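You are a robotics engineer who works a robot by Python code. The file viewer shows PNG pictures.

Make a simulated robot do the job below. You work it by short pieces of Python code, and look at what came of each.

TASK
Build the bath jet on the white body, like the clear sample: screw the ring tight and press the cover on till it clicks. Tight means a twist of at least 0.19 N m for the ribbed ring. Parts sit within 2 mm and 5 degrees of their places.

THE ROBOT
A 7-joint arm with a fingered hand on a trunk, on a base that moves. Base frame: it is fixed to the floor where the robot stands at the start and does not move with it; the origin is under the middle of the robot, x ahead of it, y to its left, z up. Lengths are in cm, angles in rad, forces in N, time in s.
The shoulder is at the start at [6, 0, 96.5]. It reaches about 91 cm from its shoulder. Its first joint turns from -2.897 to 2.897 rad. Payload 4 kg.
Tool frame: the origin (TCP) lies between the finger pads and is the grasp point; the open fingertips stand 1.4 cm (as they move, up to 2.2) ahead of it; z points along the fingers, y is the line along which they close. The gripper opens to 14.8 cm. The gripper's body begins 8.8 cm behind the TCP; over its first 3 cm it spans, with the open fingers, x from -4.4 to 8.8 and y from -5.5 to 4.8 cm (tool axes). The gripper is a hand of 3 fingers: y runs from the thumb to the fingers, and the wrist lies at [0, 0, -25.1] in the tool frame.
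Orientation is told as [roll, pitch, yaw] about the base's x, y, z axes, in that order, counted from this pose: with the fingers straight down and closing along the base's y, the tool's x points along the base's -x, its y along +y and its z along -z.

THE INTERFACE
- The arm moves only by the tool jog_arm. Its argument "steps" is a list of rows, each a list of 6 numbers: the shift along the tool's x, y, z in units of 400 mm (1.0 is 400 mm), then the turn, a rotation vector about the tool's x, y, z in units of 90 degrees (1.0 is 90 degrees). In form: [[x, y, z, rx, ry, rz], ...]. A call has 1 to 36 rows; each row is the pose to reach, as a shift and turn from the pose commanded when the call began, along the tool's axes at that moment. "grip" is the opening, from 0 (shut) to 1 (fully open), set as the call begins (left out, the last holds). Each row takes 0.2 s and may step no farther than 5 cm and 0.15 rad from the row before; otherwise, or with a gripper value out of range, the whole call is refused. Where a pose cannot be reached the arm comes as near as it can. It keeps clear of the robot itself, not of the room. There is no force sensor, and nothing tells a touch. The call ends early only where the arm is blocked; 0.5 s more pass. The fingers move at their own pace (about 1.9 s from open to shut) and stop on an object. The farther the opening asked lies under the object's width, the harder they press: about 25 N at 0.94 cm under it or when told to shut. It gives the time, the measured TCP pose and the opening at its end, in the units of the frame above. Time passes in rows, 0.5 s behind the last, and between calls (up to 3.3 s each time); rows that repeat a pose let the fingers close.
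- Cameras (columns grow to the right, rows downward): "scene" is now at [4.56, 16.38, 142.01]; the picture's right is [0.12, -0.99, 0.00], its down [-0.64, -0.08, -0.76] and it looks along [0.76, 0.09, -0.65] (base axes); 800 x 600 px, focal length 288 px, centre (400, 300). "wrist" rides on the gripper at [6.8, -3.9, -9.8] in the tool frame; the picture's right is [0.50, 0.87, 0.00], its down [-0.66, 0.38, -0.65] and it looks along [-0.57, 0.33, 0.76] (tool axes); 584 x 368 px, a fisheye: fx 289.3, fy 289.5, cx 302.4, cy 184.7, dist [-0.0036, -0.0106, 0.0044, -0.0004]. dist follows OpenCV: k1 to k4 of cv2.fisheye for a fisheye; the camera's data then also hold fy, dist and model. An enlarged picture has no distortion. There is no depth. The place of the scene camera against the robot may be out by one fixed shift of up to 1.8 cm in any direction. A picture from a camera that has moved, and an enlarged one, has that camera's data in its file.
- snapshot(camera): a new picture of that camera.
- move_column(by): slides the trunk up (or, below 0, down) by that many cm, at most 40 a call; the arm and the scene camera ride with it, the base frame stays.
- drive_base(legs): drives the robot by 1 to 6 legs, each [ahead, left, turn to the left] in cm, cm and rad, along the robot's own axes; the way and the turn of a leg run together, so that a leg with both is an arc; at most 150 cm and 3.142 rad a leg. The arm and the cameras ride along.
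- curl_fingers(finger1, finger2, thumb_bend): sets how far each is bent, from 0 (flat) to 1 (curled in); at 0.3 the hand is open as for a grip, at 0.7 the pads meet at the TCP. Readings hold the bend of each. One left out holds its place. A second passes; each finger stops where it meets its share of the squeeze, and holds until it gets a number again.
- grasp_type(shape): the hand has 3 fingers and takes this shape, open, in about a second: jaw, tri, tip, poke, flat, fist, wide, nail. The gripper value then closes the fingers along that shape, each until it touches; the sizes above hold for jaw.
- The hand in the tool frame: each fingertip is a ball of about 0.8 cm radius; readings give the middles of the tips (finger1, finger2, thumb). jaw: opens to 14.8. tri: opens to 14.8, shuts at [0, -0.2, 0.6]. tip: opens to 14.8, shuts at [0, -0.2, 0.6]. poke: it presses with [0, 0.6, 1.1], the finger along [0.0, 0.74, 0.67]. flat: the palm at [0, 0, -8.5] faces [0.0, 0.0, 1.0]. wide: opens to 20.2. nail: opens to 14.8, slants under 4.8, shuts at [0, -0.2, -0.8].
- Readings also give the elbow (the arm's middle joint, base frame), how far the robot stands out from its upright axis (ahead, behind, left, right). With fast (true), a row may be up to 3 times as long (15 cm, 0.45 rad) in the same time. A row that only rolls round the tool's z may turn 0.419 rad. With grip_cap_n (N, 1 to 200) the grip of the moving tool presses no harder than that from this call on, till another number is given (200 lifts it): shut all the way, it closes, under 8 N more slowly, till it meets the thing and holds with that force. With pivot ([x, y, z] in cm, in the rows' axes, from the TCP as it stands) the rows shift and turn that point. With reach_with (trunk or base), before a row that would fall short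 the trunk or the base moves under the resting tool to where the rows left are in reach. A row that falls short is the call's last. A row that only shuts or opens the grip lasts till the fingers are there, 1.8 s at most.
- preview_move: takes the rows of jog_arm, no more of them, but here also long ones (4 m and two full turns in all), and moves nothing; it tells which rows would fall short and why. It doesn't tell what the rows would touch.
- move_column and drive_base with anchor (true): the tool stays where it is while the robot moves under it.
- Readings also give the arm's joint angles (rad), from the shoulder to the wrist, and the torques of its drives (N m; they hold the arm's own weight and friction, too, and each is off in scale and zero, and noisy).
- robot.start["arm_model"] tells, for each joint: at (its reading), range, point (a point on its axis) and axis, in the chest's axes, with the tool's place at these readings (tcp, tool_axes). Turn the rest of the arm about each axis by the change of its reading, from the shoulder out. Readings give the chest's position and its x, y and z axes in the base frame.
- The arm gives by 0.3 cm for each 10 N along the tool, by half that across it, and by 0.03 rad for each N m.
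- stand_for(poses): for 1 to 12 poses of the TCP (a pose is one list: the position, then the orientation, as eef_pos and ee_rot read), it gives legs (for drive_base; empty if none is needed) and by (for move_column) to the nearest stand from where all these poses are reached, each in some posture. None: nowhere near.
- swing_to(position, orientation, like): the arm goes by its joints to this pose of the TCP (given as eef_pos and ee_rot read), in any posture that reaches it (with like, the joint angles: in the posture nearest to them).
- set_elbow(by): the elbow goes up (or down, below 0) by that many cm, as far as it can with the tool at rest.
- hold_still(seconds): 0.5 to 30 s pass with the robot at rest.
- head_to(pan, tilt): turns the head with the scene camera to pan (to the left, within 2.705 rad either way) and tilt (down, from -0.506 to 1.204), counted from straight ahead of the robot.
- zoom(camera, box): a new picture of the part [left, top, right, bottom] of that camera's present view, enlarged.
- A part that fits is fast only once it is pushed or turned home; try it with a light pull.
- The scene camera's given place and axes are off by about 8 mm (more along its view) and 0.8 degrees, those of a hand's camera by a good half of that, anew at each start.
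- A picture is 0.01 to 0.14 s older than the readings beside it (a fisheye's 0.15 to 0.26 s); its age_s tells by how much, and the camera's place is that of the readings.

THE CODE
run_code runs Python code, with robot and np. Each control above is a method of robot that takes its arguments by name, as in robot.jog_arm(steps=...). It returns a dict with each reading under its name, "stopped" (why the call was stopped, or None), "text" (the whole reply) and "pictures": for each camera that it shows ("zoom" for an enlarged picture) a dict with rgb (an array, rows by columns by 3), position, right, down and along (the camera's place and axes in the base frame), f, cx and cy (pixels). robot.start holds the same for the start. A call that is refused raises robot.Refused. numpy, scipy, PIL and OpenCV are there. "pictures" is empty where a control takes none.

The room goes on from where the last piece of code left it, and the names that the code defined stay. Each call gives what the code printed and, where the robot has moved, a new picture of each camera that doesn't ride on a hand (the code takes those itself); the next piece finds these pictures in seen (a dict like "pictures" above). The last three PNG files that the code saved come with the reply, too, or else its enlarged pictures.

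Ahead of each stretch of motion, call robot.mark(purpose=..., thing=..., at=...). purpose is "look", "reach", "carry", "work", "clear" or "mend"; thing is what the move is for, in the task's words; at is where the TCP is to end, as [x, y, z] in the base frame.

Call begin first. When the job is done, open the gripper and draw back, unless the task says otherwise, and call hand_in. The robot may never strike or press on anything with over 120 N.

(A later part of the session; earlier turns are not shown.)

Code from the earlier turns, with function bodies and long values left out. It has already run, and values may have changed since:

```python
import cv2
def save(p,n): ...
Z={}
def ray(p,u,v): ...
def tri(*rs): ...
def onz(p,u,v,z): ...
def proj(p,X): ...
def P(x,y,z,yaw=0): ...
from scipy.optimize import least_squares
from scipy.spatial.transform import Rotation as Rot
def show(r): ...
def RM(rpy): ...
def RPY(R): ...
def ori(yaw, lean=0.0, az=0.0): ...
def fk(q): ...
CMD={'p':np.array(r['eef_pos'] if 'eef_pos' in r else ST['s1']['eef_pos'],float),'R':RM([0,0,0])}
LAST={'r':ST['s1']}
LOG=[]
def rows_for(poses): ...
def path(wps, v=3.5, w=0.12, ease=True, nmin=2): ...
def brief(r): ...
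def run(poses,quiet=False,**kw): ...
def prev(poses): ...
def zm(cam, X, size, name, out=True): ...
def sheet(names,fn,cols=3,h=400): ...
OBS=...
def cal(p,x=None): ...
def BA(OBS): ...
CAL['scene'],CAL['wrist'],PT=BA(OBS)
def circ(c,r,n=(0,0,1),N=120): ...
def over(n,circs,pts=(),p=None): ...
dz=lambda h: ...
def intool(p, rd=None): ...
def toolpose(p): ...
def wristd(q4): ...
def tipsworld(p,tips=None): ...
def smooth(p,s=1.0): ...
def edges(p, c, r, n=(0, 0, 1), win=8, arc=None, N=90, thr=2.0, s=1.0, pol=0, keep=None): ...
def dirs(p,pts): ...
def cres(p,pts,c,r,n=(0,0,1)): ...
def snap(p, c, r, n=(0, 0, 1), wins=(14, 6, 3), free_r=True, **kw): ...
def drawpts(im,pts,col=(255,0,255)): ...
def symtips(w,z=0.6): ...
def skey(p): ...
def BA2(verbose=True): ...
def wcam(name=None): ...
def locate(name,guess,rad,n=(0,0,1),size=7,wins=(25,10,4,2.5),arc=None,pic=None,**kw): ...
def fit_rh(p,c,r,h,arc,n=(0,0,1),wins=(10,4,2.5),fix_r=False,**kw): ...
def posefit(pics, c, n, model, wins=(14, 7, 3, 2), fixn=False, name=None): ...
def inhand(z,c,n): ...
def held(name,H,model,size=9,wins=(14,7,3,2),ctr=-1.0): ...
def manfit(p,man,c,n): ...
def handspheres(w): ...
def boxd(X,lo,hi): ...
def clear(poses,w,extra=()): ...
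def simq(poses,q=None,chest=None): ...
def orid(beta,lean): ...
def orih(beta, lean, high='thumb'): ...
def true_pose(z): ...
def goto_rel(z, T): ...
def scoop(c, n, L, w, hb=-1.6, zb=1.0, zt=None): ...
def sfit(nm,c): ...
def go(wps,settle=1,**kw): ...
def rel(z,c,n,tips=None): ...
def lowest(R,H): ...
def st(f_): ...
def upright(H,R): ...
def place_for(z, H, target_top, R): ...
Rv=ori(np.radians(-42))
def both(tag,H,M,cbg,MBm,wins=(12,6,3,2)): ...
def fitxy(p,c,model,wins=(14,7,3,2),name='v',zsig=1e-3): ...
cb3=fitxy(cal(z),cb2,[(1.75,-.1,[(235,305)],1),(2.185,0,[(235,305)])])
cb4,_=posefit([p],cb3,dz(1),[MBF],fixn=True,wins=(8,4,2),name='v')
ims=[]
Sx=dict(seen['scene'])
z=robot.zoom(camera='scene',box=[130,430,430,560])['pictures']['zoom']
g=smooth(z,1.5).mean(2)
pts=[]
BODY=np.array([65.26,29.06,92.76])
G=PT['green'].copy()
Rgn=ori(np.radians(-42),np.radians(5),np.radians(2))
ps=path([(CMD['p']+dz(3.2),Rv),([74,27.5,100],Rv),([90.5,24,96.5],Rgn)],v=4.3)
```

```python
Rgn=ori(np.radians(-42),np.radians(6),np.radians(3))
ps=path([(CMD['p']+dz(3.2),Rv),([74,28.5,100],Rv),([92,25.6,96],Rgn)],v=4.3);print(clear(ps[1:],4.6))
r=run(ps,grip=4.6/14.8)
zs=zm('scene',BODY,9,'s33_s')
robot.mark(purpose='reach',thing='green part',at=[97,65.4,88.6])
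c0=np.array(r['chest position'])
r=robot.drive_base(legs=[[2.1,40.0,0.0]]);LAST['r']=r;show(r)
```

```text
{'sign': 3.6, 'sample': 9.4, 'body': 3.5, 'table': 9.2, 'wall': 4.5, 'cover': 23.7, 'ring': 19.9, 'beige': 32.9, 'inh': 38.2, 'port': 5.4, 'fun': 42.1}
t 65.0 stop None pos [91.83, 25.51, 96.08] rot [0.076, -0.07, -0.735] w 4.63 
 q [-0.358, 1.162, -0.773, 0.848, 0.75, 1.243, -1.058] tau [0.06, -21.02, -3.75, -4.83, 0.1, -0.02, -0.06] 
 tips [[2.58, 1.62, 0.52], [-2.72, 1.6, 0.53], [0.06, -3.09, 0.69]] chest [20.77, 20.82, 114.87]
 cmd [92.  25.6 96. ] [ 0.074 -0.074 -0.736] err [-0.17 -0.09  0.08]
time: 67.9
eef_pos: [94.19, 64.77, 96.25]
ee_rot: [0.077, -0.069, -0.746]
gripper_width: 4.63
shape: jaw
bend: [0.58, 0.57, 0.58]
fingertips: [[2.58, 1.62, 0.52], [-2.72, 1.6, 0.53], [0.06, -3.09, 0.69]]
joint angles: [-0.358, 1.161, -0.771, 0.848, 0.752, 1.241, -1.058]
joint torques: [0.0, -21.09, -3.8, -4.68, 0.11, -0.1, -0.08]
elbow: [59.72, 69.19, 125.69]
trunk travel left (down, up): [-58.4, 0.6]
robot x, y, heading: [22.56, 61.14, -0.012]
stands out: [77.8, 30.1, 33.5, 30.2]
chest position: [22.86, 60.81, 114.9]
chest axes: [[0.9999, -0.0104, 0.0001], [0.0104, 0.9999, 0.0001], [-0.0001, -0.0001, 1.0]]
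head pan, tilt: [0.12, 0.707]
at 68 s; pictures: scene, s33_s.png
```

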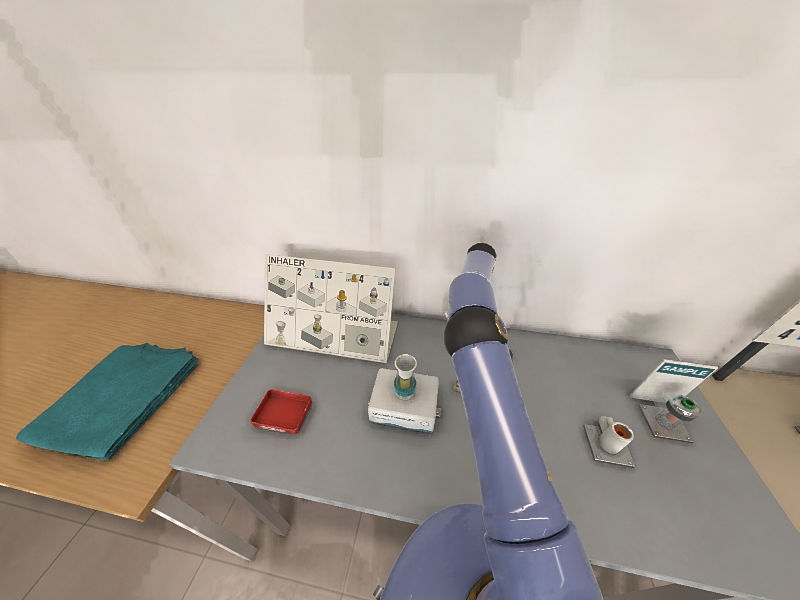

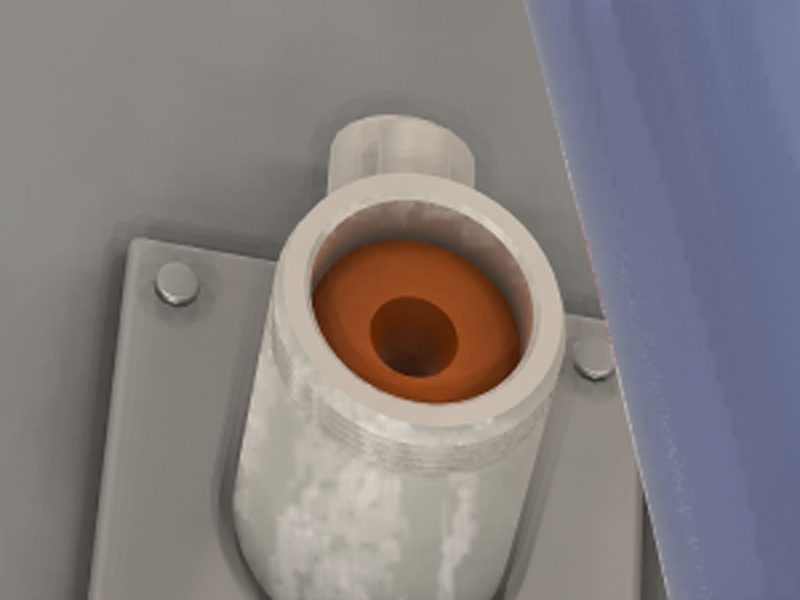

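```python
zs2=zm('scene',BODY,9,'s34_s',out=False)
def rimdepth(nm):
    p=cal(nm);c_,_,_,_=snap(p,BODY,1.75,wins=(20,8,3,2),free_r=False,pol=1)
    c_,_,_,_=snap(p,c_,2.185,wins=(5,3,2),free_r=True)
    pts=edges(p,c_-dz(.95),0.7,win=10,pol=1);s=least_squares(lambda x:cres(p,pts,c_+dz(x[0]),0.7),[-1.],loss='cauchy');print(nm,c_.round(2),'depth',s.x.round(3),np.median(np.abs(s.fun)).round(2))
    return over(nm,[(c_,2.185),(c_+dz(s.x[0]),.7),(c_+dz(s.x[0]),1.7)])
sheet([rimdepth('s33_s'),rimdepth('s34_s')],'a.png',cols=2,h=500)
Q=Rot.from_euler('z',-0.0104).as_matrix();Q=Rot.from_matrix(RM(r['ee_rot'])@CMD['R'].T).as_rotvec();print(Q)
W=wcam('s34w');save(W,'wr.png');t,R=toolpose(W);print(t)
CMD['p']=(t+np.array(r['eef_pos']))/2+np.array([0.05,0.05,-0.05]);CMD['R']=Rot.from_euler('z',-0.0104).as_matrix()@CMD['R']
cg,ct=locate('s34_g',G,0.8,size=8,wins=(20,8,3,2),pol=1);save(Z['s34_g_im'],'b.png')
```

```text
s33_s [65.44 29.11 92.88] depth [-1.202] 0.38
s34_s [65.46 28.96 92.82] depth [-1.199] 0.53
[ 0.00543429  0.00177865 -0.01001394]
[94.12313158 64.94136751 96.13980071]
s34_g world [95.299 65.368 91.105] tool [-0.232  0.722  5.132] n 30 rms 0.7 toolpos [94.12 64.94 96.14]
at 68 s; pictures: a.png, wr.png, b.png
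```

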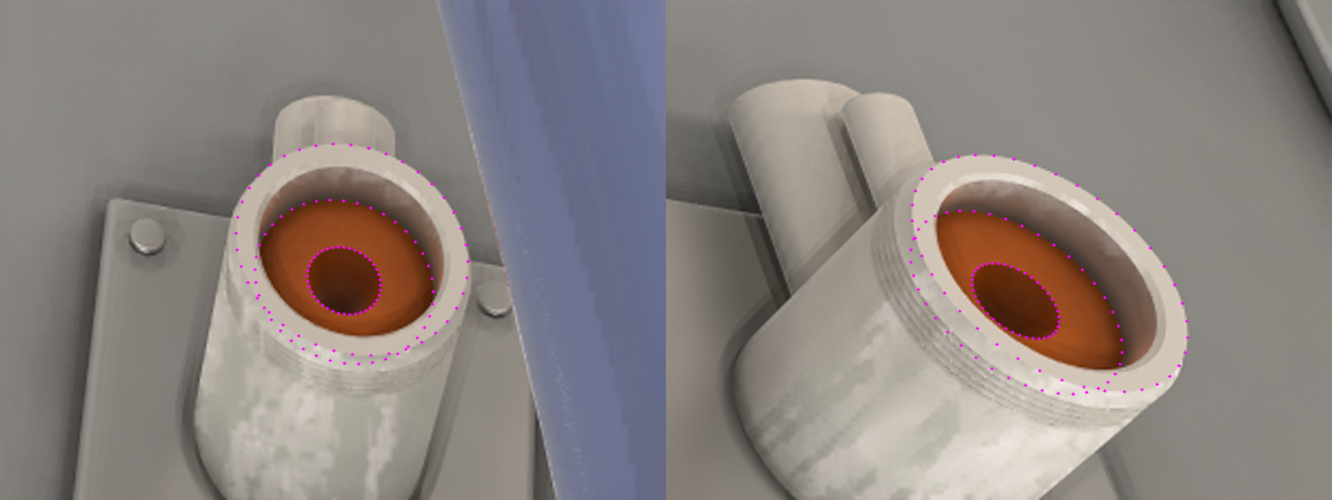

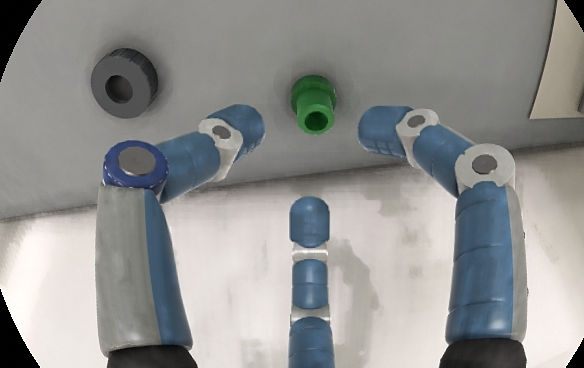

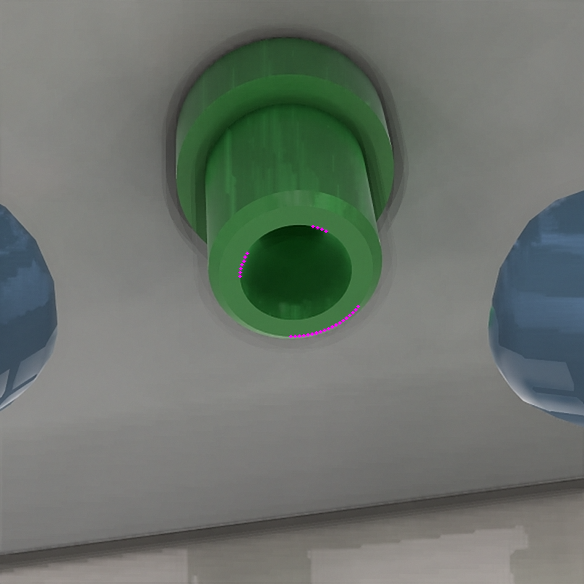

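```python
z=Z['s34_g'];p=cal(z);o,d=ray(p,296,272);c0=o+d*np.linalg.norm(G-o)
cg,_=posefit([p],c0,dz(1),[[(0.8,0,None,1)]],fixn=True,wins=(6,3,2),name='v')
print('top outer');fit_rh(p,cg,1.25,-.2,[(0,180)],wins=(6,3,2))
print('base top');fit_rh(p,cg,1.7,-2.6,[(200,340)],wins=(12,5,2),fix_r=True)
print('base bottom');fit_rh(p,cg,1.7,-3.85,[(220,320)],wins=(10,5,2),fix_r=True)
print('base bottom');fit_rh(p,cg,1.7,-3.85,[(215,325)],wins=(10,5,2))
for nm in ('s3_s_green','g'):
    ps_=cal(nm);c1,_,_,_=snap(ps_,G,0.793,wins=(6,3,2),free_r=False,pol=1);print(nm);fit_rh(ps_,c1,1.7,-3.8,[(0,180)],wins=(5,3,2));fit_rh(ps_,c1,1.25,-.2,[(180,360)],wins=(5,3,2))
zr=zm('wrist',PT['ring'],8,'s34_r',out=False);cr,_=posefit([cal(zr)],PT['ring'],dz(1),[[(1.3,0,None)]],fixn=True,wins=(20,8,3,2),name='v');save(Z['v'],'a.png')
```

```text
fit [96.635 65.195 88.922] axis [0. 0. 1.] tilt deg 0.0 med 0.07
top outer
r 1.27 h -0.229 rms 0.59 76
base top
r 1.7 h -2.624 rms 0.13 59
base bottom
r 1.7 h -3.883 rms 0.51 41
base bottom
r 1.752 h -3.755 rms 0.31 45
s3_s_green
r 1.667 h -3.944 rms 0.39 73
r 1.234 h -0.148 rms 0.4 80
g
r 1.678 h -3.924 rms 0.43 71
r 1.228 h -0.233 rms 0.47 58
fit [90.789 51.073 86.72 ] axis [0. 0. 1.] tilt deg 0.0 med 0.06
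at 68 s; pictures: a.png
```

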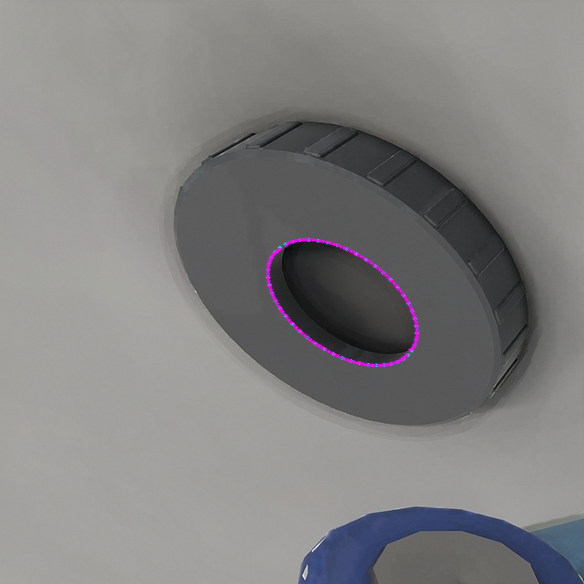

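```python
Rg=CMD['R']
Tg=cg+dz(-1.15)-0.6*Rg[:,2]
P1=goto_rel(z,Tg)
r=go([(P1+np.array([-.5,0,3]),Rg),(P1,Rg)],v=2.2,settle=2)
MG=[(0.8,0,None,1),(1.7,-2.62,[(235,305)])]
z=zm('wrist',cg-dz(1),9,'s35_g',out=False);c,n=posefit([cal(z)],cg,dz(1),[MG],fixn=True,wins=(12,6,3,2),name='v');save(Z['v'],'a.png');HG=inhand(z,c,n)
t,R=toolpose(z);print('off',c+dz(-1.15)-(t+0.6*R[:,2]))
```

```text
t 69.6 stop None pos [96.61, 65.06, 88.38] rot [0.077, -0.069, -0.745] w 4.63 
 q [-0.26, 1.375, -0.721, 0.588, 0.757, 1.22, -0.972] tau [-0.17, -22.31, -2.75, -4.62, 0.09, -0.14, -0.08] 
 tips [[2.58, 1.62, 0.52], [-2.72, 1.6, 0.53], [0.06, -3.09, 0.69]] chest [22.89, 60.8, 114.9]
 cmd [96.66 65.16 88.37] [ 0.074 -0.074 -0.746] err [-0.05 -0.1   0.01]
fit [96.763 65.245 88.92 ] axis [0. 0. 1.] tilt deg 0.0 med 0.09
in tool [ 0.004  0.257 -0.548] [-0.0669  0.0767 -0.9948]
off [0.05371614 0.17930136 0.01138146]
at 70 s; pictures: scene, a.png
```

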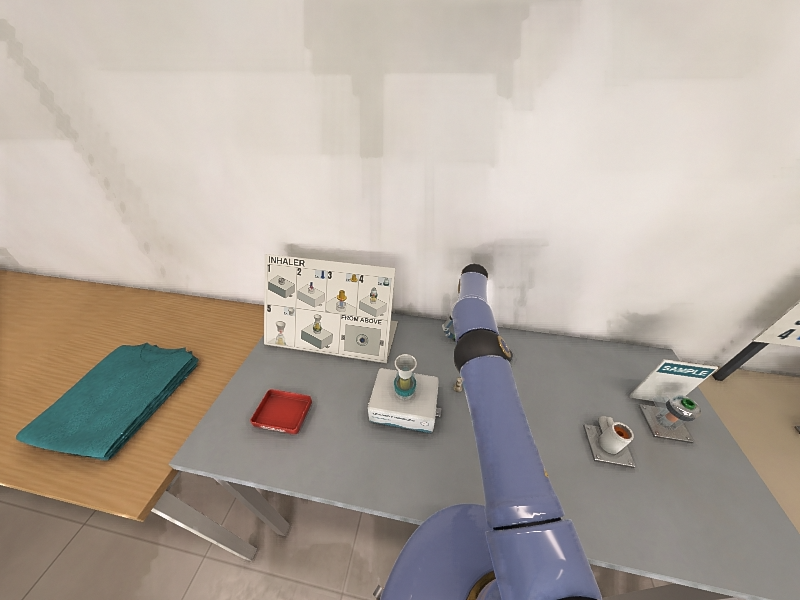

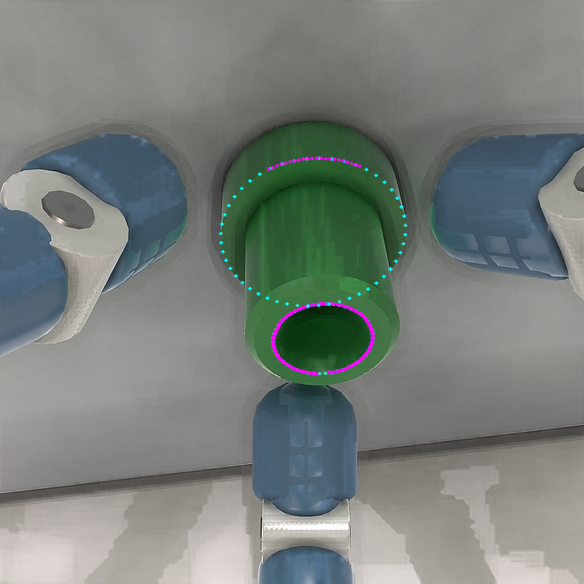

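```python
q=(CMD['p']+np.array([0.05,0.2,0]),Rg)
r=run([q]*7,grip=0.0,grip_cap_n=6)
MG=[(0.8,0,None,1),(1.7,-2.62,[(240,300)]),(1.7,-3.88,[(245,295)])]
HG=held('s36_g',HG,MG,wins=(12,5,3,2));save(Z['v'],'a.png')
```

```text
t 71.3 stop None pos [96.74, 65.29, 88.37] rot [0.076, -0.071, -0.746] w 2.05 
 q [-0.258, 1.382, -0.721, 0.571, 0.756, 1.227, -0.963] tau [0.13, -22.07, -2.84, -4.96, 0.08, -0.05, -0.03] 
 tips [[1.58, 0.97, 0.59], [-1.55, 1.02, 0.58], [-0.02, -1.6, 0.64]] chest [22.89, 60.8, 114.9]
 cmd [96.71 65.36 88.37] [ 0.074 -0.074 -0.746] err [ 0.03 -0.07 -0.  ]
fit [96.911 65.238 88.962] axis [-0.0129 -0.0031  0.9999] tilt deg 0.76 med 0.07
in tool [-0.041  0.188 -0.623] [-0.0604  0.0644 -0.9961]
at 71 s; pictures: scene, a.png
```

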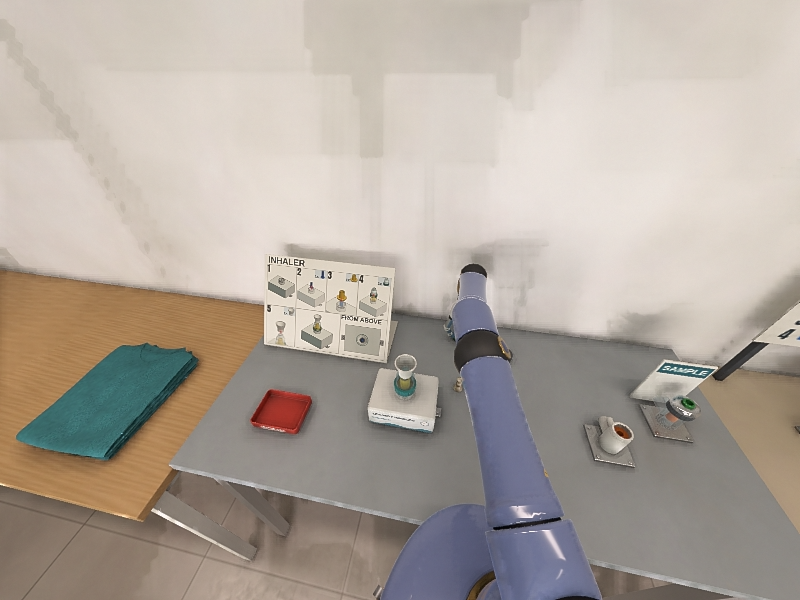

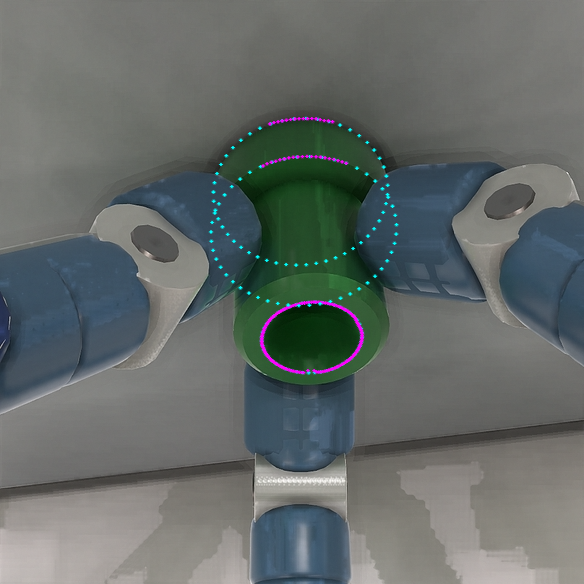

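```python
robot.mark(purpose='carry',thing='green part',at=[65.3,29.05,94.9])
Ri=upright(HG,Rg)
T=BODY+dz(3.2+3.95)-Ri@HG[0]
ps=path([(CMD['p']+np.array([-.8,-.3,3]),Rg),([90,57,97],Rg),([70,34.5,100.5],Ri),(T+np.array([.5,.55,.45]),Ri)],v=4.5)
ps+=[(T+np.array([.1,.1,.1]),Ri),(T,Ri),(T,Ri)]
print(len(ps),clear(ps[2:],2.1,[(dz(2.5),1.9)]))
r=run(ps)
HG=held('s37_g',HG,MG,wins=(10,5,3,2));im1=Z['v']['rgb']
MBF=[(1.75,-.1,[(190,350)],1),(2.185,0,[(165,15)])]
z=zm('wrist',BODY,8,'s37_b',out=False);cb,_=posefit([cal(z)],BODY,dz(1),[MBF],fixn=True,wins=(20,10,5,3,2),name='v');sheet([im1,Z['v']['rgb']],'a.png',cols=2,h=584)
t,R=toolpose(z);print('top-body',(t+R@HG[0]-cb).round(3),'axis',(R@HG[1]).round(3));zm('scene',BODY+dz(3),14,'s37_s')
```

```text
17 {'sign': 12.5, 'sample': 13.4, 'body': 2.0, 'table': 5.5, 'wall': 26.8, 'cover': 19.2, 'ring': 6.2, 'beige': 11.0, 'inh': 13.5, 'port': 4.1, 'fun': 14.7}
t 74.8 stop None pos [65.27, 28.77, 99.12] rot [0.07, -0.056, -0.744] w 2.12 
 q [0.148, 0.674, -0.824, 1.754, 0.693, 0.963, -2.105] tau [-0.21, -14.11, -3.88, -4.97, 0.08, 0.01, 0.05] 
 tips [[1.61, 0.91, 0.45], [-1.55, 1.02, 0.58], [-0.01, -1.71, 0.54]] chest [22.88, 60.78, 114.89]
 cmd [65.16 28.95 99.28] [ 0.065 -0.06  -0.746] err [ 0.11 -0.18 -0.16]
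fit [65.355 29.104 99.655] axis [-0.0102 -0.0055  0.9999] tilt deg 0.67 med 0.12
in tool [-0.076  0.212 -0.634] [-0.0518  0.0599 -0.9969]
fit [65.194 29.161 92.543] axis [0. 0. 1.] tilt deg 0.0 med 0.18
top-body [ 0.161 -0.058  7.113] axis [-0.01  -0.005  1.   ]
at 75 s; pictures: scene, a.png, s37_s.png
```

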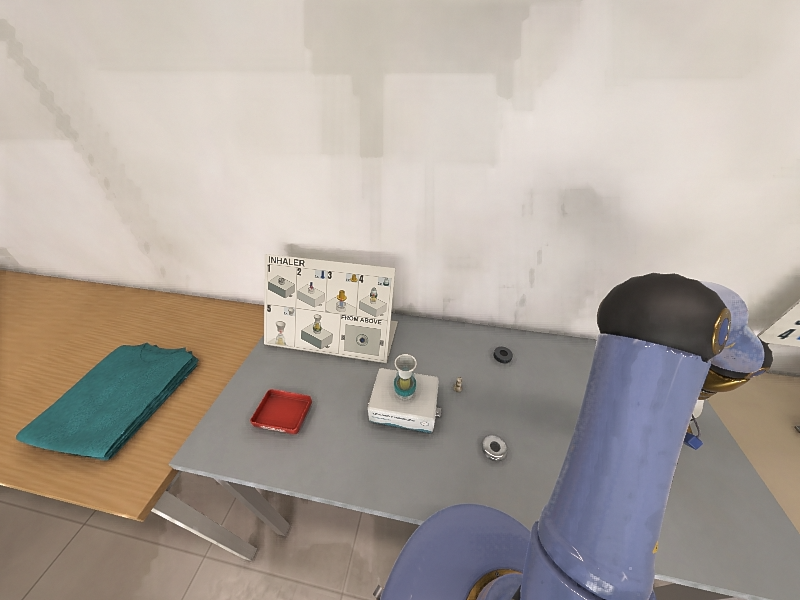

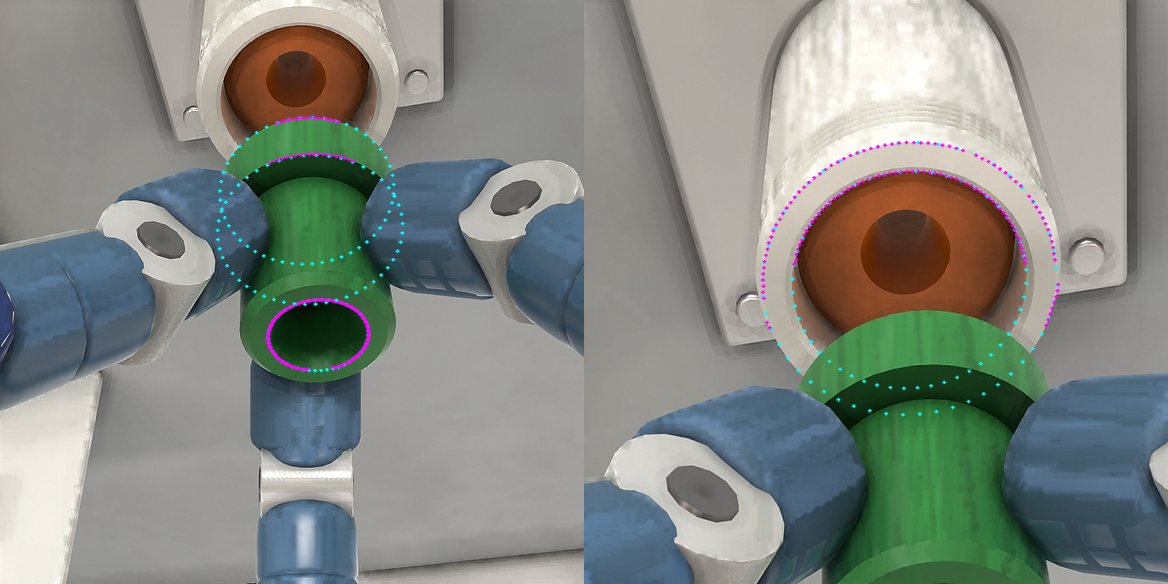

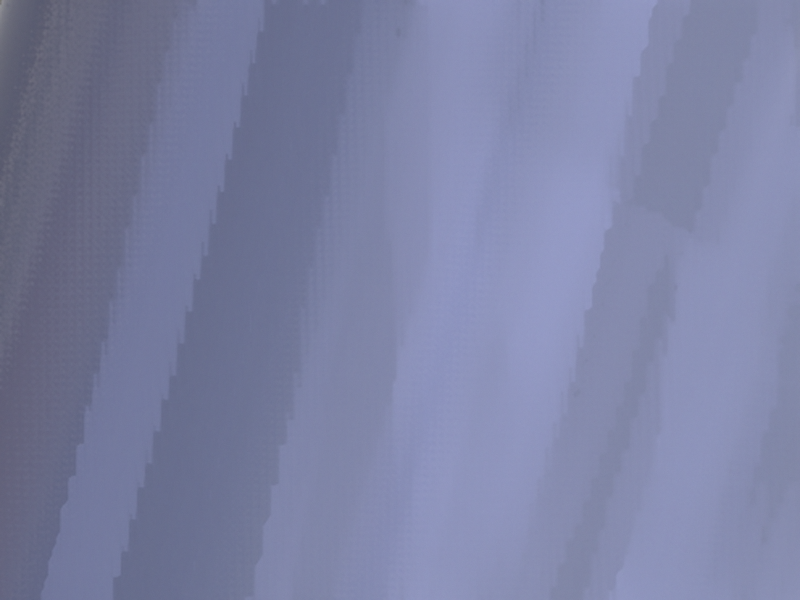

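```python
t,Rm=toolpose(z)
nw=Rm@HG[1];ax=np.cross(nw,dz(1));Ri=Rot.from_rotvec(ax).as_matrix()@CMD['R']
P1=place_for(z,HG,cb+dz(0.35+3.95),Ri);print(P1-CMD['p'])
r=go([(P1,Ri)],v=1.1,settle=2)
HG=held('s38_g',HG,MG,wins=(5,3,2));im1=Z['v']['rgb']
z=zm('wrist',cb,8,'s38_b',out=False);t2,R2=toolpose(z)
zb=cb[2]+(t2[2]-(t[2]+P1[2]-LOG[-2][0][2]))
cb2=fitxy(cal(z),[cb[0],cb[1],zb],[(2.185,0,[(200,340)])],wins=(10,5,3,2));sheet([im1,Z['v']['rgb']],'a.png',cols=2,h=584)
print('foot-body',(t2+R2@(HG[0]-3.95*HG[1])-cb2).round(3),'axis',(R2@HG[1]).round(3))
```

```text
[-0.16774816  0.0542088  -2.81067373]
t 76.4 stop None pos [65.09, 28.82, 96.37] rot [0.051, -0.051, -0.744] w 2.12 
 q [0.145, 0.726, -0.817, 1.777, 0.738, 0.913, -2.135] tau [0.07, -14.9, -4.44, -4.66, 0.07, 0.07, -0.01] 
 tips [[1.61, 0.91, 0.45], [-1.55, 1.02, 0.58], [-0.01, -1.71, 0.54]] chest [22.88, 60.79, 114.87]
 cmd [64.99 29.01 96.46] [ 0.054 -0.057 -0.745] err [ 0.1  -0.19 -0.09]
fit [65.181 29.101 96.937] axis [0.0119 0.0055 0.9999] tilt deg 0.75 med 0.07
in tool [-0.058  0.2   -0.657] [-0.056   0.0625 -0.9965]
fitxy [65.115 29.173 92.617] med 0.31
foot-body [ 0.019 -0.093  0.37 ] axis [0.012 0.005 1.   ]
at 76 s; pictures: scene, a.png
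```

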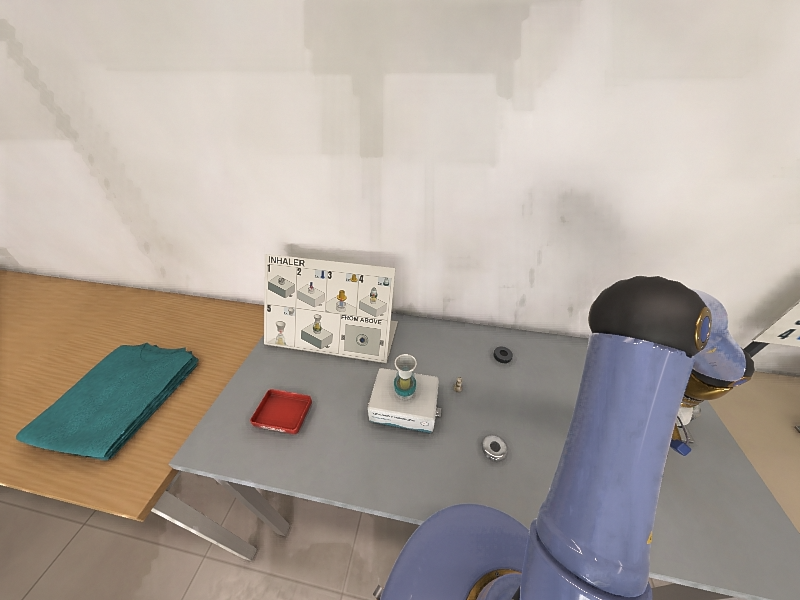

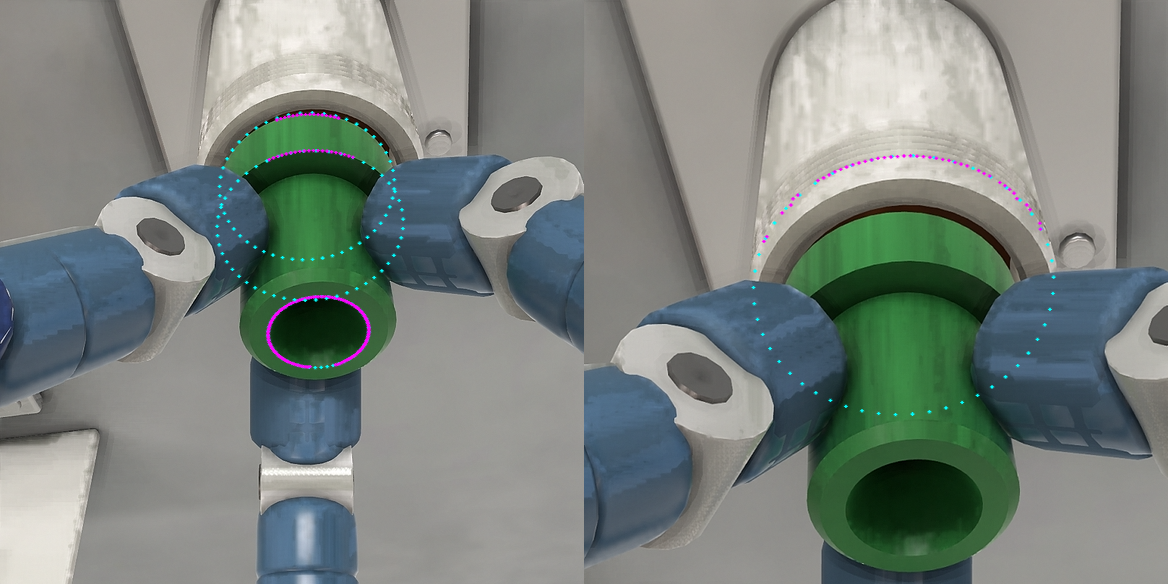

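```python
def addcirc(nm,c_):
    p=cal(nm);r_,h_,pts=fit_rh(p,c_,2.3,-7.1,[(215,325)],wins=(14,6,3),fix_r=True);return drawpts(p['rgb'].copy(),pts)
zz=zm('wrist',cb-dz(3.5),11,'s38_bb',out=False);p=cal(zz)
o,d=ray(cal('s38_b'),910-584,179);X=o+d*(zb-o[2])/d[2];dirc=(X-o)*[1,1,0];dirc/=np.linalg.norm(dirc);g0=X+dirc*2.185;print(g0,cb)
for zs_ in (1e-3,0.3):
    cb2=fitxy(cal('s38_b'),g0,[(2.185,0,[(200,340)],-1),(1.75,-.1,[(235,330)],1)],wins=(5,3,2),zsig=zs_)
    print('foot-body',(t2+R2@(HG[0]-3.95*HG[1])-cb2).round(3))
im1=Z['v']['rgb']
sheet([im1,over(zz,[(cb2,2.185),(cb2-dz(7.1),2.3)])],'a.png',cols=2,h=584)
sheet([over('s37_b',[(cb,2.185),(cb-dz(7.1),2.3)]),over('s32_b',[(cb4,2.185),(cb4-dz(7.1),2.3)]),over('s31_b',[(cb3,2.185),(cb3-dz(7.1),2.3)])],'b.png',h=584)
```

```text
[65.48191709 29.40598391 92.61730633] [65.19360958 29.16135899 92.54263511]
fitxy [65.486 29.312 92.617] med 0.85
foot-body [-0.352 -0.233  0.37 ]
fitxy [64.577 29.255 94.23 ] med 0.68
foot-body [ 0.557 -0.175 -1.243]
at 76 s; pictures: a.png, b.png
```

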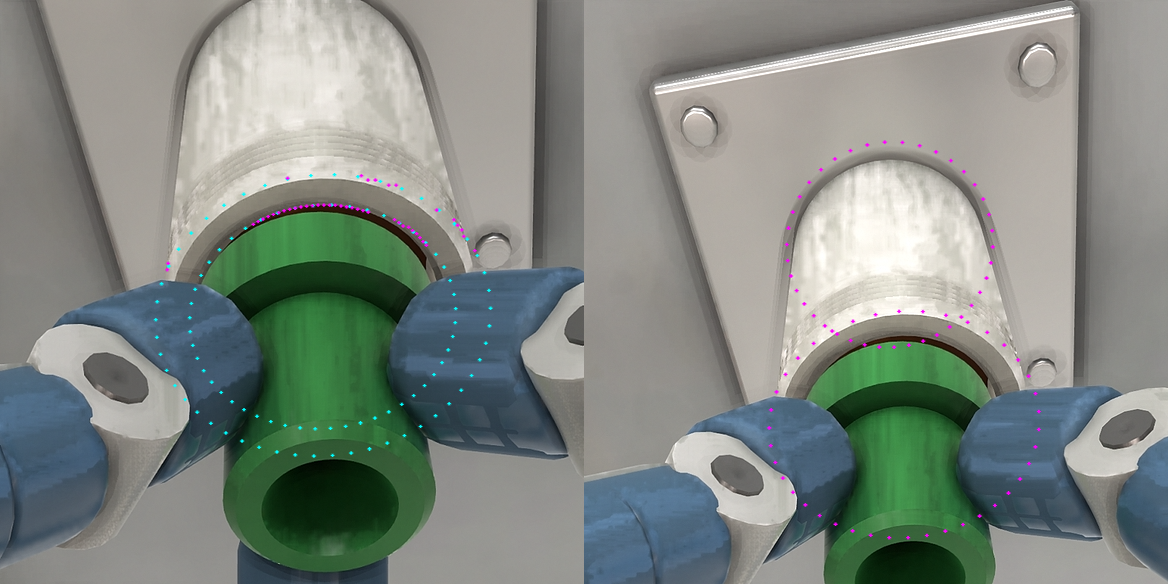

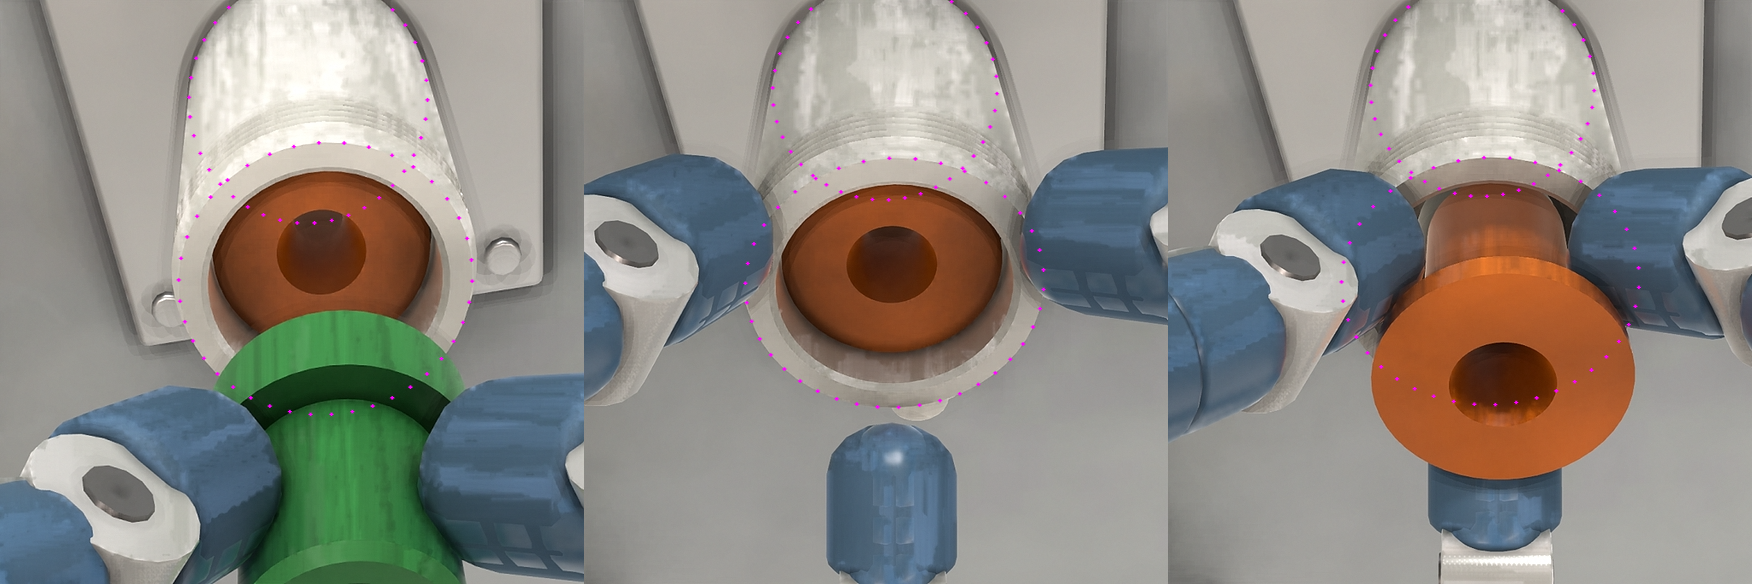

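```python
for zs_ in (1e-3,0.3):
    cb2=fitxy(cal('s38_b'),[65.45,29.2,zb],[(2.185,0,[(205,335)],1),(1.75,-.1,[(240,325)],1)],wins=(6,4,2),zsig=zs_)
    print('foot-body',(t2+R2@(HG[0]-3.95*HG[1])-cb2).round(3))
    if zs_<.1: im1=Z['v']['rgb']
# bolts: square pattern about the axis
bl={k:PT[k]-PT['body'] for k in ('bFL','bFR','bBR')};print(bl)
p=cal(zz);cs=[]
for k,uv in (('bFL',(454,66)),('bFR',(115,127))):
    o,d=ray(p,*uv);c_=o+d*(zb+bl[k][2]-o[2])/d[2];c_,rr,pts,e=snap(p,c_,0.33,wins=(5,3,2));cs.append(c_);print(k,c_,rr,e,c_-bl[k])
print(np.linalg.norm(cs[0]-cs[1]),np.linalg.norm(bl['bFL']-bl['bFR']))
sheet([im1,over(zz,[(cs[0],.33),(cs[1],.33)])],'a.png',cols=2,h=584)
```

```text
fitxy [65.428 29.125 92.617] med 0.18
foot-body [-0.293 -0.046  0.37 ]
fitxy [65.362 29.131 92.747] med 0.11
foot-body [-0.228 -0.051  0.24 ]
{'bFL': array([-3.35006035,  3.85512734, -6.84885342]), 'bFR': array([-3.79192298, -3.35392892, -6.84574664]), 'bBR': array([ 3.3913563 , -3.81247949, -6.84265542])}
bFL [62.01709709 32.97289509 85.7756033 ] 0.35457949155556984 0.36968822395026285 [65.36715745 29.11776775 92.62445672]
bFR [61.56007506 25.71466359 85.77810527] 0.3491197093339566 0.26767243547846786 [65.35199804 29.06859252 92.62385192]
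7.272606130031736 7.222585720702878
at 76 s; pictures: a.png
```

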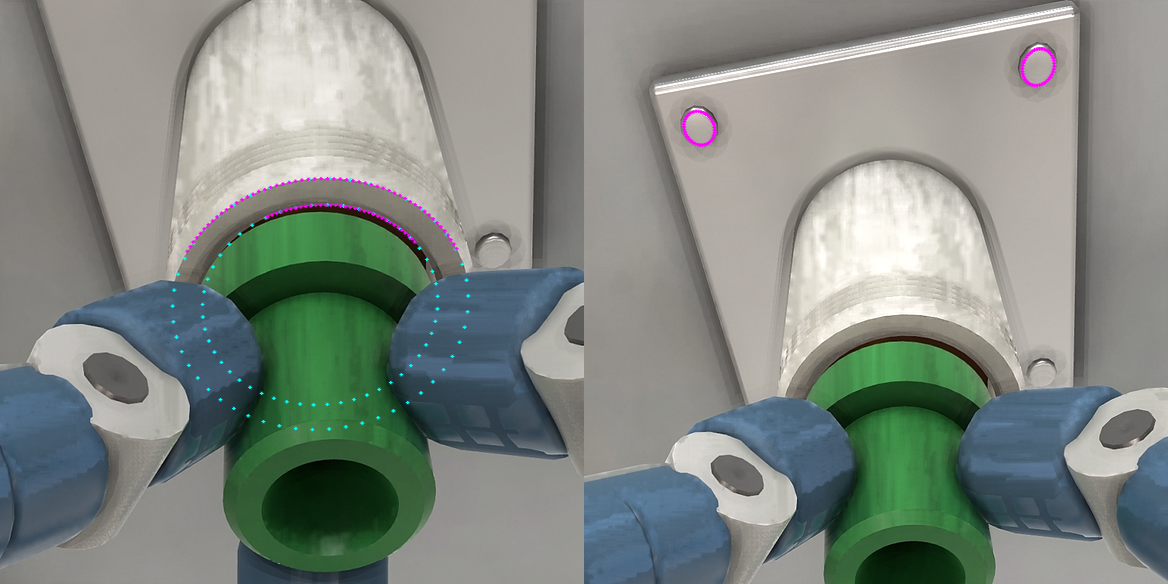

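```python
Ri2=Rot.from_rotvec(np.cross(R2@HG[1],dz(1))*0.6).as_matrix()@Ri
foot=CMD['p']+Ri@(HG[0]-3.95*HG[1])+np.array([0.23,0.045,0])
P1=foot-Ri2@(HG[0]-3.95*HG[1])
r=run([(P1,Ri2)]*2)
def rimfit(tag,guess,arcs=((205,335),(240,325)),wins=(10,5,3,2),zsig=0.15):
    z=zm('wrist',guess,8,tag,out=False);c_=fitxy(cal(z),guess,[(2.185,0,[arcs[0]],1),(1.75,-.1,[arcs[1]],1)],wins=wins,zsig=zsig);return z,c_
HG=held('s39_g',HG,MG,wins=(4,2));im1=Z['v']['rgb']
z,cb3=rimfit('s39_b',np.array([65.35,29.12,92.76]));sheet([im1,Z['v']['rgb']],'a.png',cols=2,h=584);t2,R2=toolpose(z)
print('foot-body',(t2+R2@(HG[0]-3.95*HG[1])-cb3).round(3),'axis',(R2@HG[1]).round(3))
```

```text
t 77.0 stop None pos [65.19, 28.86, 96.4] rot [0.06, -0.058, -0.744] w 2.11 
 q [0.148, 0.724, -0.812, 1.777, 0.745, 0.909, -2.14] tau [0.07, -14.21, -3.84, -4.82, 0.07, 0.09, 0.02] 
 tips [[1.61, 0.83, 0.63], [-1.55, 1.02, 0.58], [-0.01, -1.71, 0.54]] chest [22.89, 60.79, 114.87]
 cmd [65.2  29.04 96.46] [ 0.061 -0.06  -0.745] err [-0.01 -0.18 -0.06]
fit [65.315 29.232 96.964] axis [-0.0111  0.0162  0.9998] tilt deg 1.13 med 0.12
in tool [-0.035  0.21  -0.629] [-0.0373  0.0629 -0.9973]
fitxy [65.41  29.248 92.819] med 0.11
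foot-body [-0.052 -0.08   0.196] axis [-0.011  0.016  1.   ]
at 77 s; pictures: scene, a.png
```

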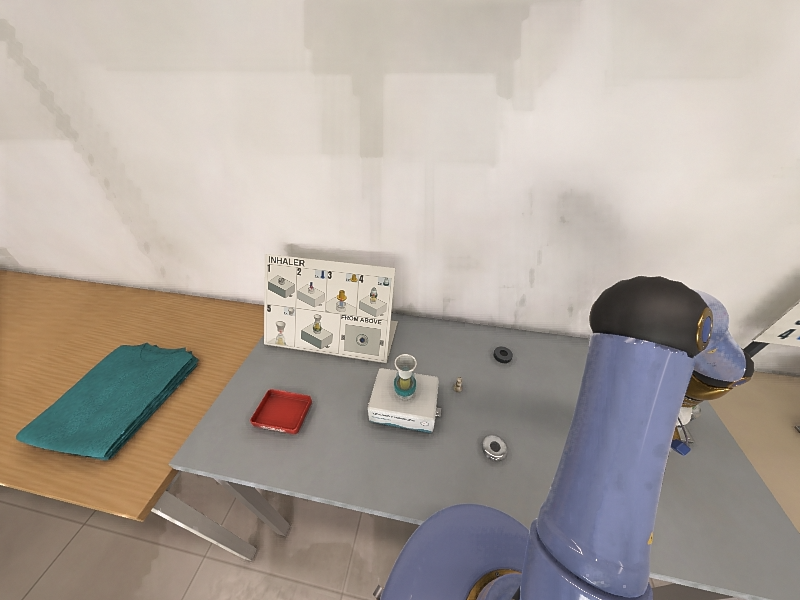

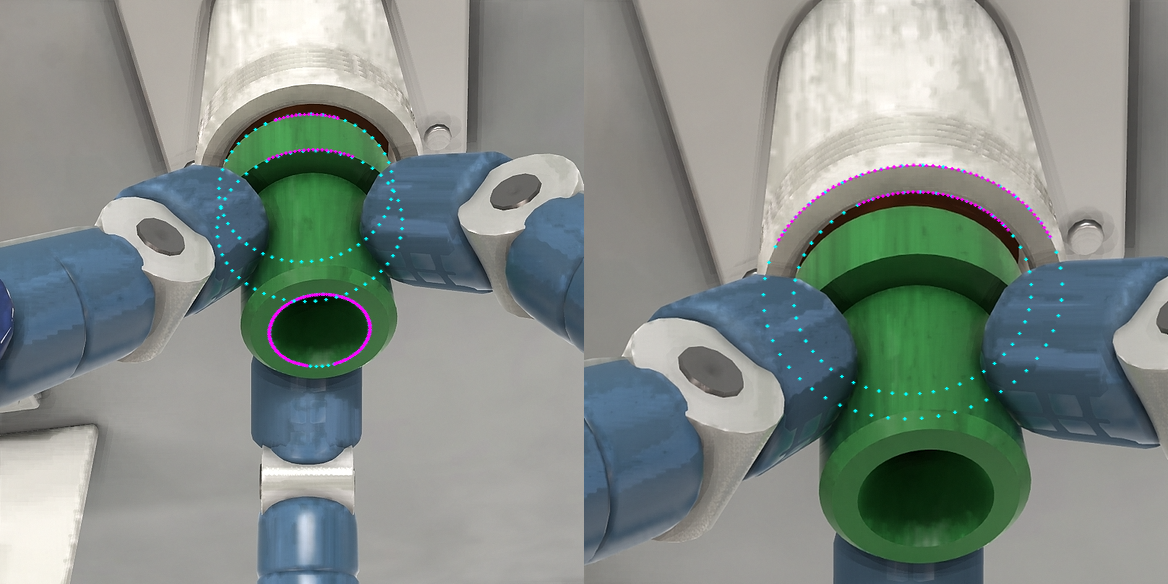

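```python
P1=CMD['p']+np.array([0.04,0.09,0]);Rq=CMD['R']
r=run([(P1-dz(h),Rq) for h in (0.03,0.25,0.6,1.0,1.35,1.47,1.47)])
z=zm('wrist',cb3+dz(1),9,'s40_g',out=False);t2,R2=toolpose(z)
cg,ng=posefit([cal(z)],t2+R2@HG[0],R2@HG[1],[[(0.8,0,None,1),(1.7,-2.62,[(240,300)])]],wins=(8,4,2),name='v');im1=Z['v']['rgb'];inhand(z,cg,ng)
cb4=fitxy(cal(z),cb3,[(2.185,0,[(235,305)],1)],wins=(8,4,2));sheet([im1,Z['v']['rgb']],'a.png',cols=2,h=584);print(cg-cb4)
```

```text
t 78.8 stop None pos [65.21, 28.95, 94.76] rot [0.06, -0.058, -0.744] w 2.19 
 q [0.166, 0.745, -0.784, 1.785, 0.766, 0.876, -2.155] tau [0.26, -12.78, -3.18, -4.14, -0.03, 0.09, 0.06] 
 tips [[1.58, 0.86, 0.47], [-1.57, 0.96, 0.53], [-0.02, -1.61, 0.48]] chest [22.86, 60.8, 114.87]
 cmd [65.24 29.13 94.99] [ 0.061 -0.06  -0.745] err [-0.03 -0.18 -0.23]
fit [65.279 29.152 95.531] axis [ 0.014  -0.0009  0.9999] tilt deg 0.8 med 0.19
in tool [ 0.004  0.156 -0.795] [-0.0675  0.066  -0.9955]
fitxy [65.309 29.103 92.819] med 0.06
[-0.02913344  0.04870201  2.71233525]
at 79 s; pictures: scene, a.png
```

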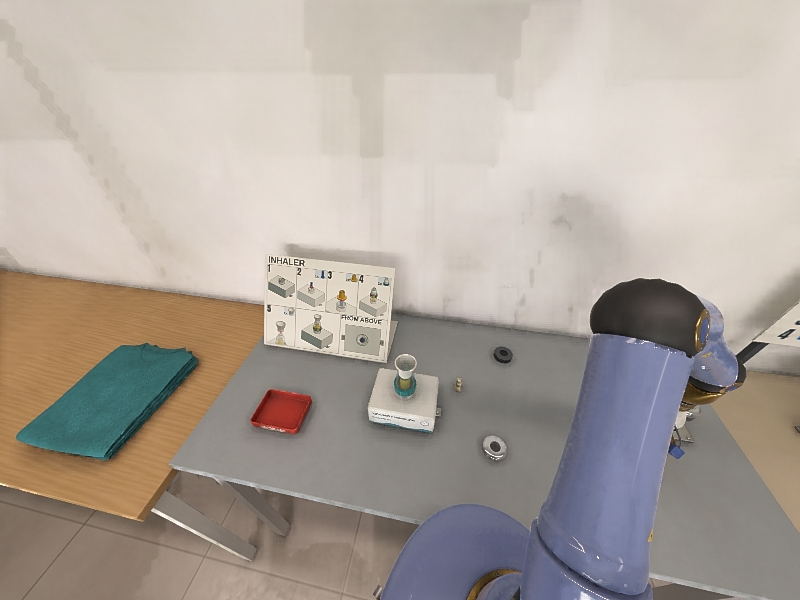

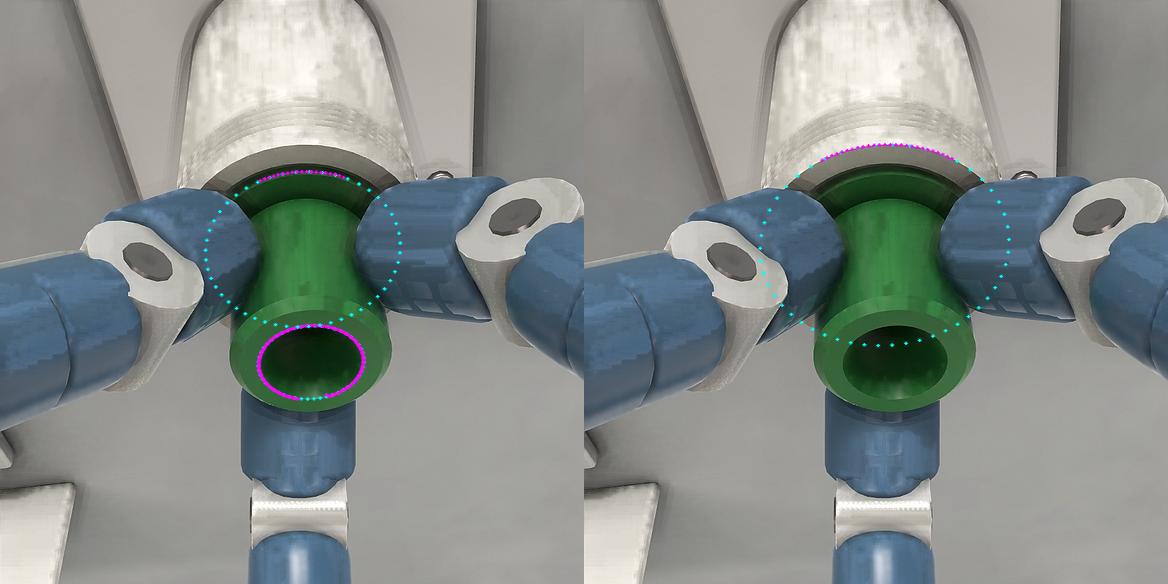

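```python
robot.mark(purpose='clear',thing='green part',at=[65.3,29.1,99])
P0=CMD['p'].copy()
r=run([(P0,Rq),(P0+dz(.5),Rq),(P0+dz(2.4),Rq)],grip=7.3/14.8,quiet=True)
zz=zm('wrist',cb4+dz(1),9,'s41_g')
robot.mark(purpose='reach',thing='ribbed ring',at=[91,51.2,86.7])
RING=np.array([91.1,51.2,86.78]);Rr=ori(np.radians(-4))
ps=path([([68,31.5,99.5],ori(np.radians(-36))),([86,47,96],Rr),(RING+np.array([-.25,-.25,4.3]),Rr)],v=4.5)+[(RING+dz(3.8),Rr)]*2
print(clear(ps,7.3));r=run(ps)
z=zm('wrist',RING,9,'s42_r',out=False);cr,_=posefit([cal(z)],RING,dz(1),[[(1.3,0,None)]],fixn=True,wins=(20,8,3,2),name='v');save(Z['v'],'a.png')
p=cal(z);print('outer top');fit_rh(p,cr,2.75,0,[(20,160)],wins=(8,4,2));print('bottom');fit_rh(p,cr,2.83,-1.7,[(220,320)],wins=(10,4,2),fix_r=True);print('hole bottom');fit_rh(p,cr,1.3,-.45,[(40,140)],wins=(6,3,2),fix_r=True)
```

```text
{'sign': 12.3, 'sample': 12.8, 'body': 3.6, 'table': 4.0, 'wall': 24.8, 'cover': 18.0, 'ring': 2.2, 'beige': 10.6, 'inh': 18.8, 'port': 5.9, 'fun': 24.9}
t 84.7 stop None pos [91.11, 51.02, 90.36] rot [0.001, 0.001, -0.071] w 7.31 
 q [-0.086, 1.204, -0.597, 0.857, 0.597, 1.215, -1.895] tau [0.45, -21.24, -2.87, -4.91, 0.09, 0.0, -0.04] 
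 tips [[3.75, 2.15, 0.52], [-3.82, 2.23, 0.56], [-0.04, -4.54, 0.5]] chest [22.87, 60.78, 114.74]
 cmd [91.1  51.2  90.58] [ 0.    0.   -0.07] err [ 0.01 -0.18 -0.22]
fit [91.069 51.231 86.591] axis [0. 0. 1.] tilt deg 0.0 med 0.06
outer top
r 2.79 h -0.045 rms 0.32 60
bottom
r 2.83 h -1.778 rms 0.24 40
hole bottom
r 1.3 h -0.492 rms 0.11 36
at 85 s; pictures: scene, s41_g.png, a.png
```

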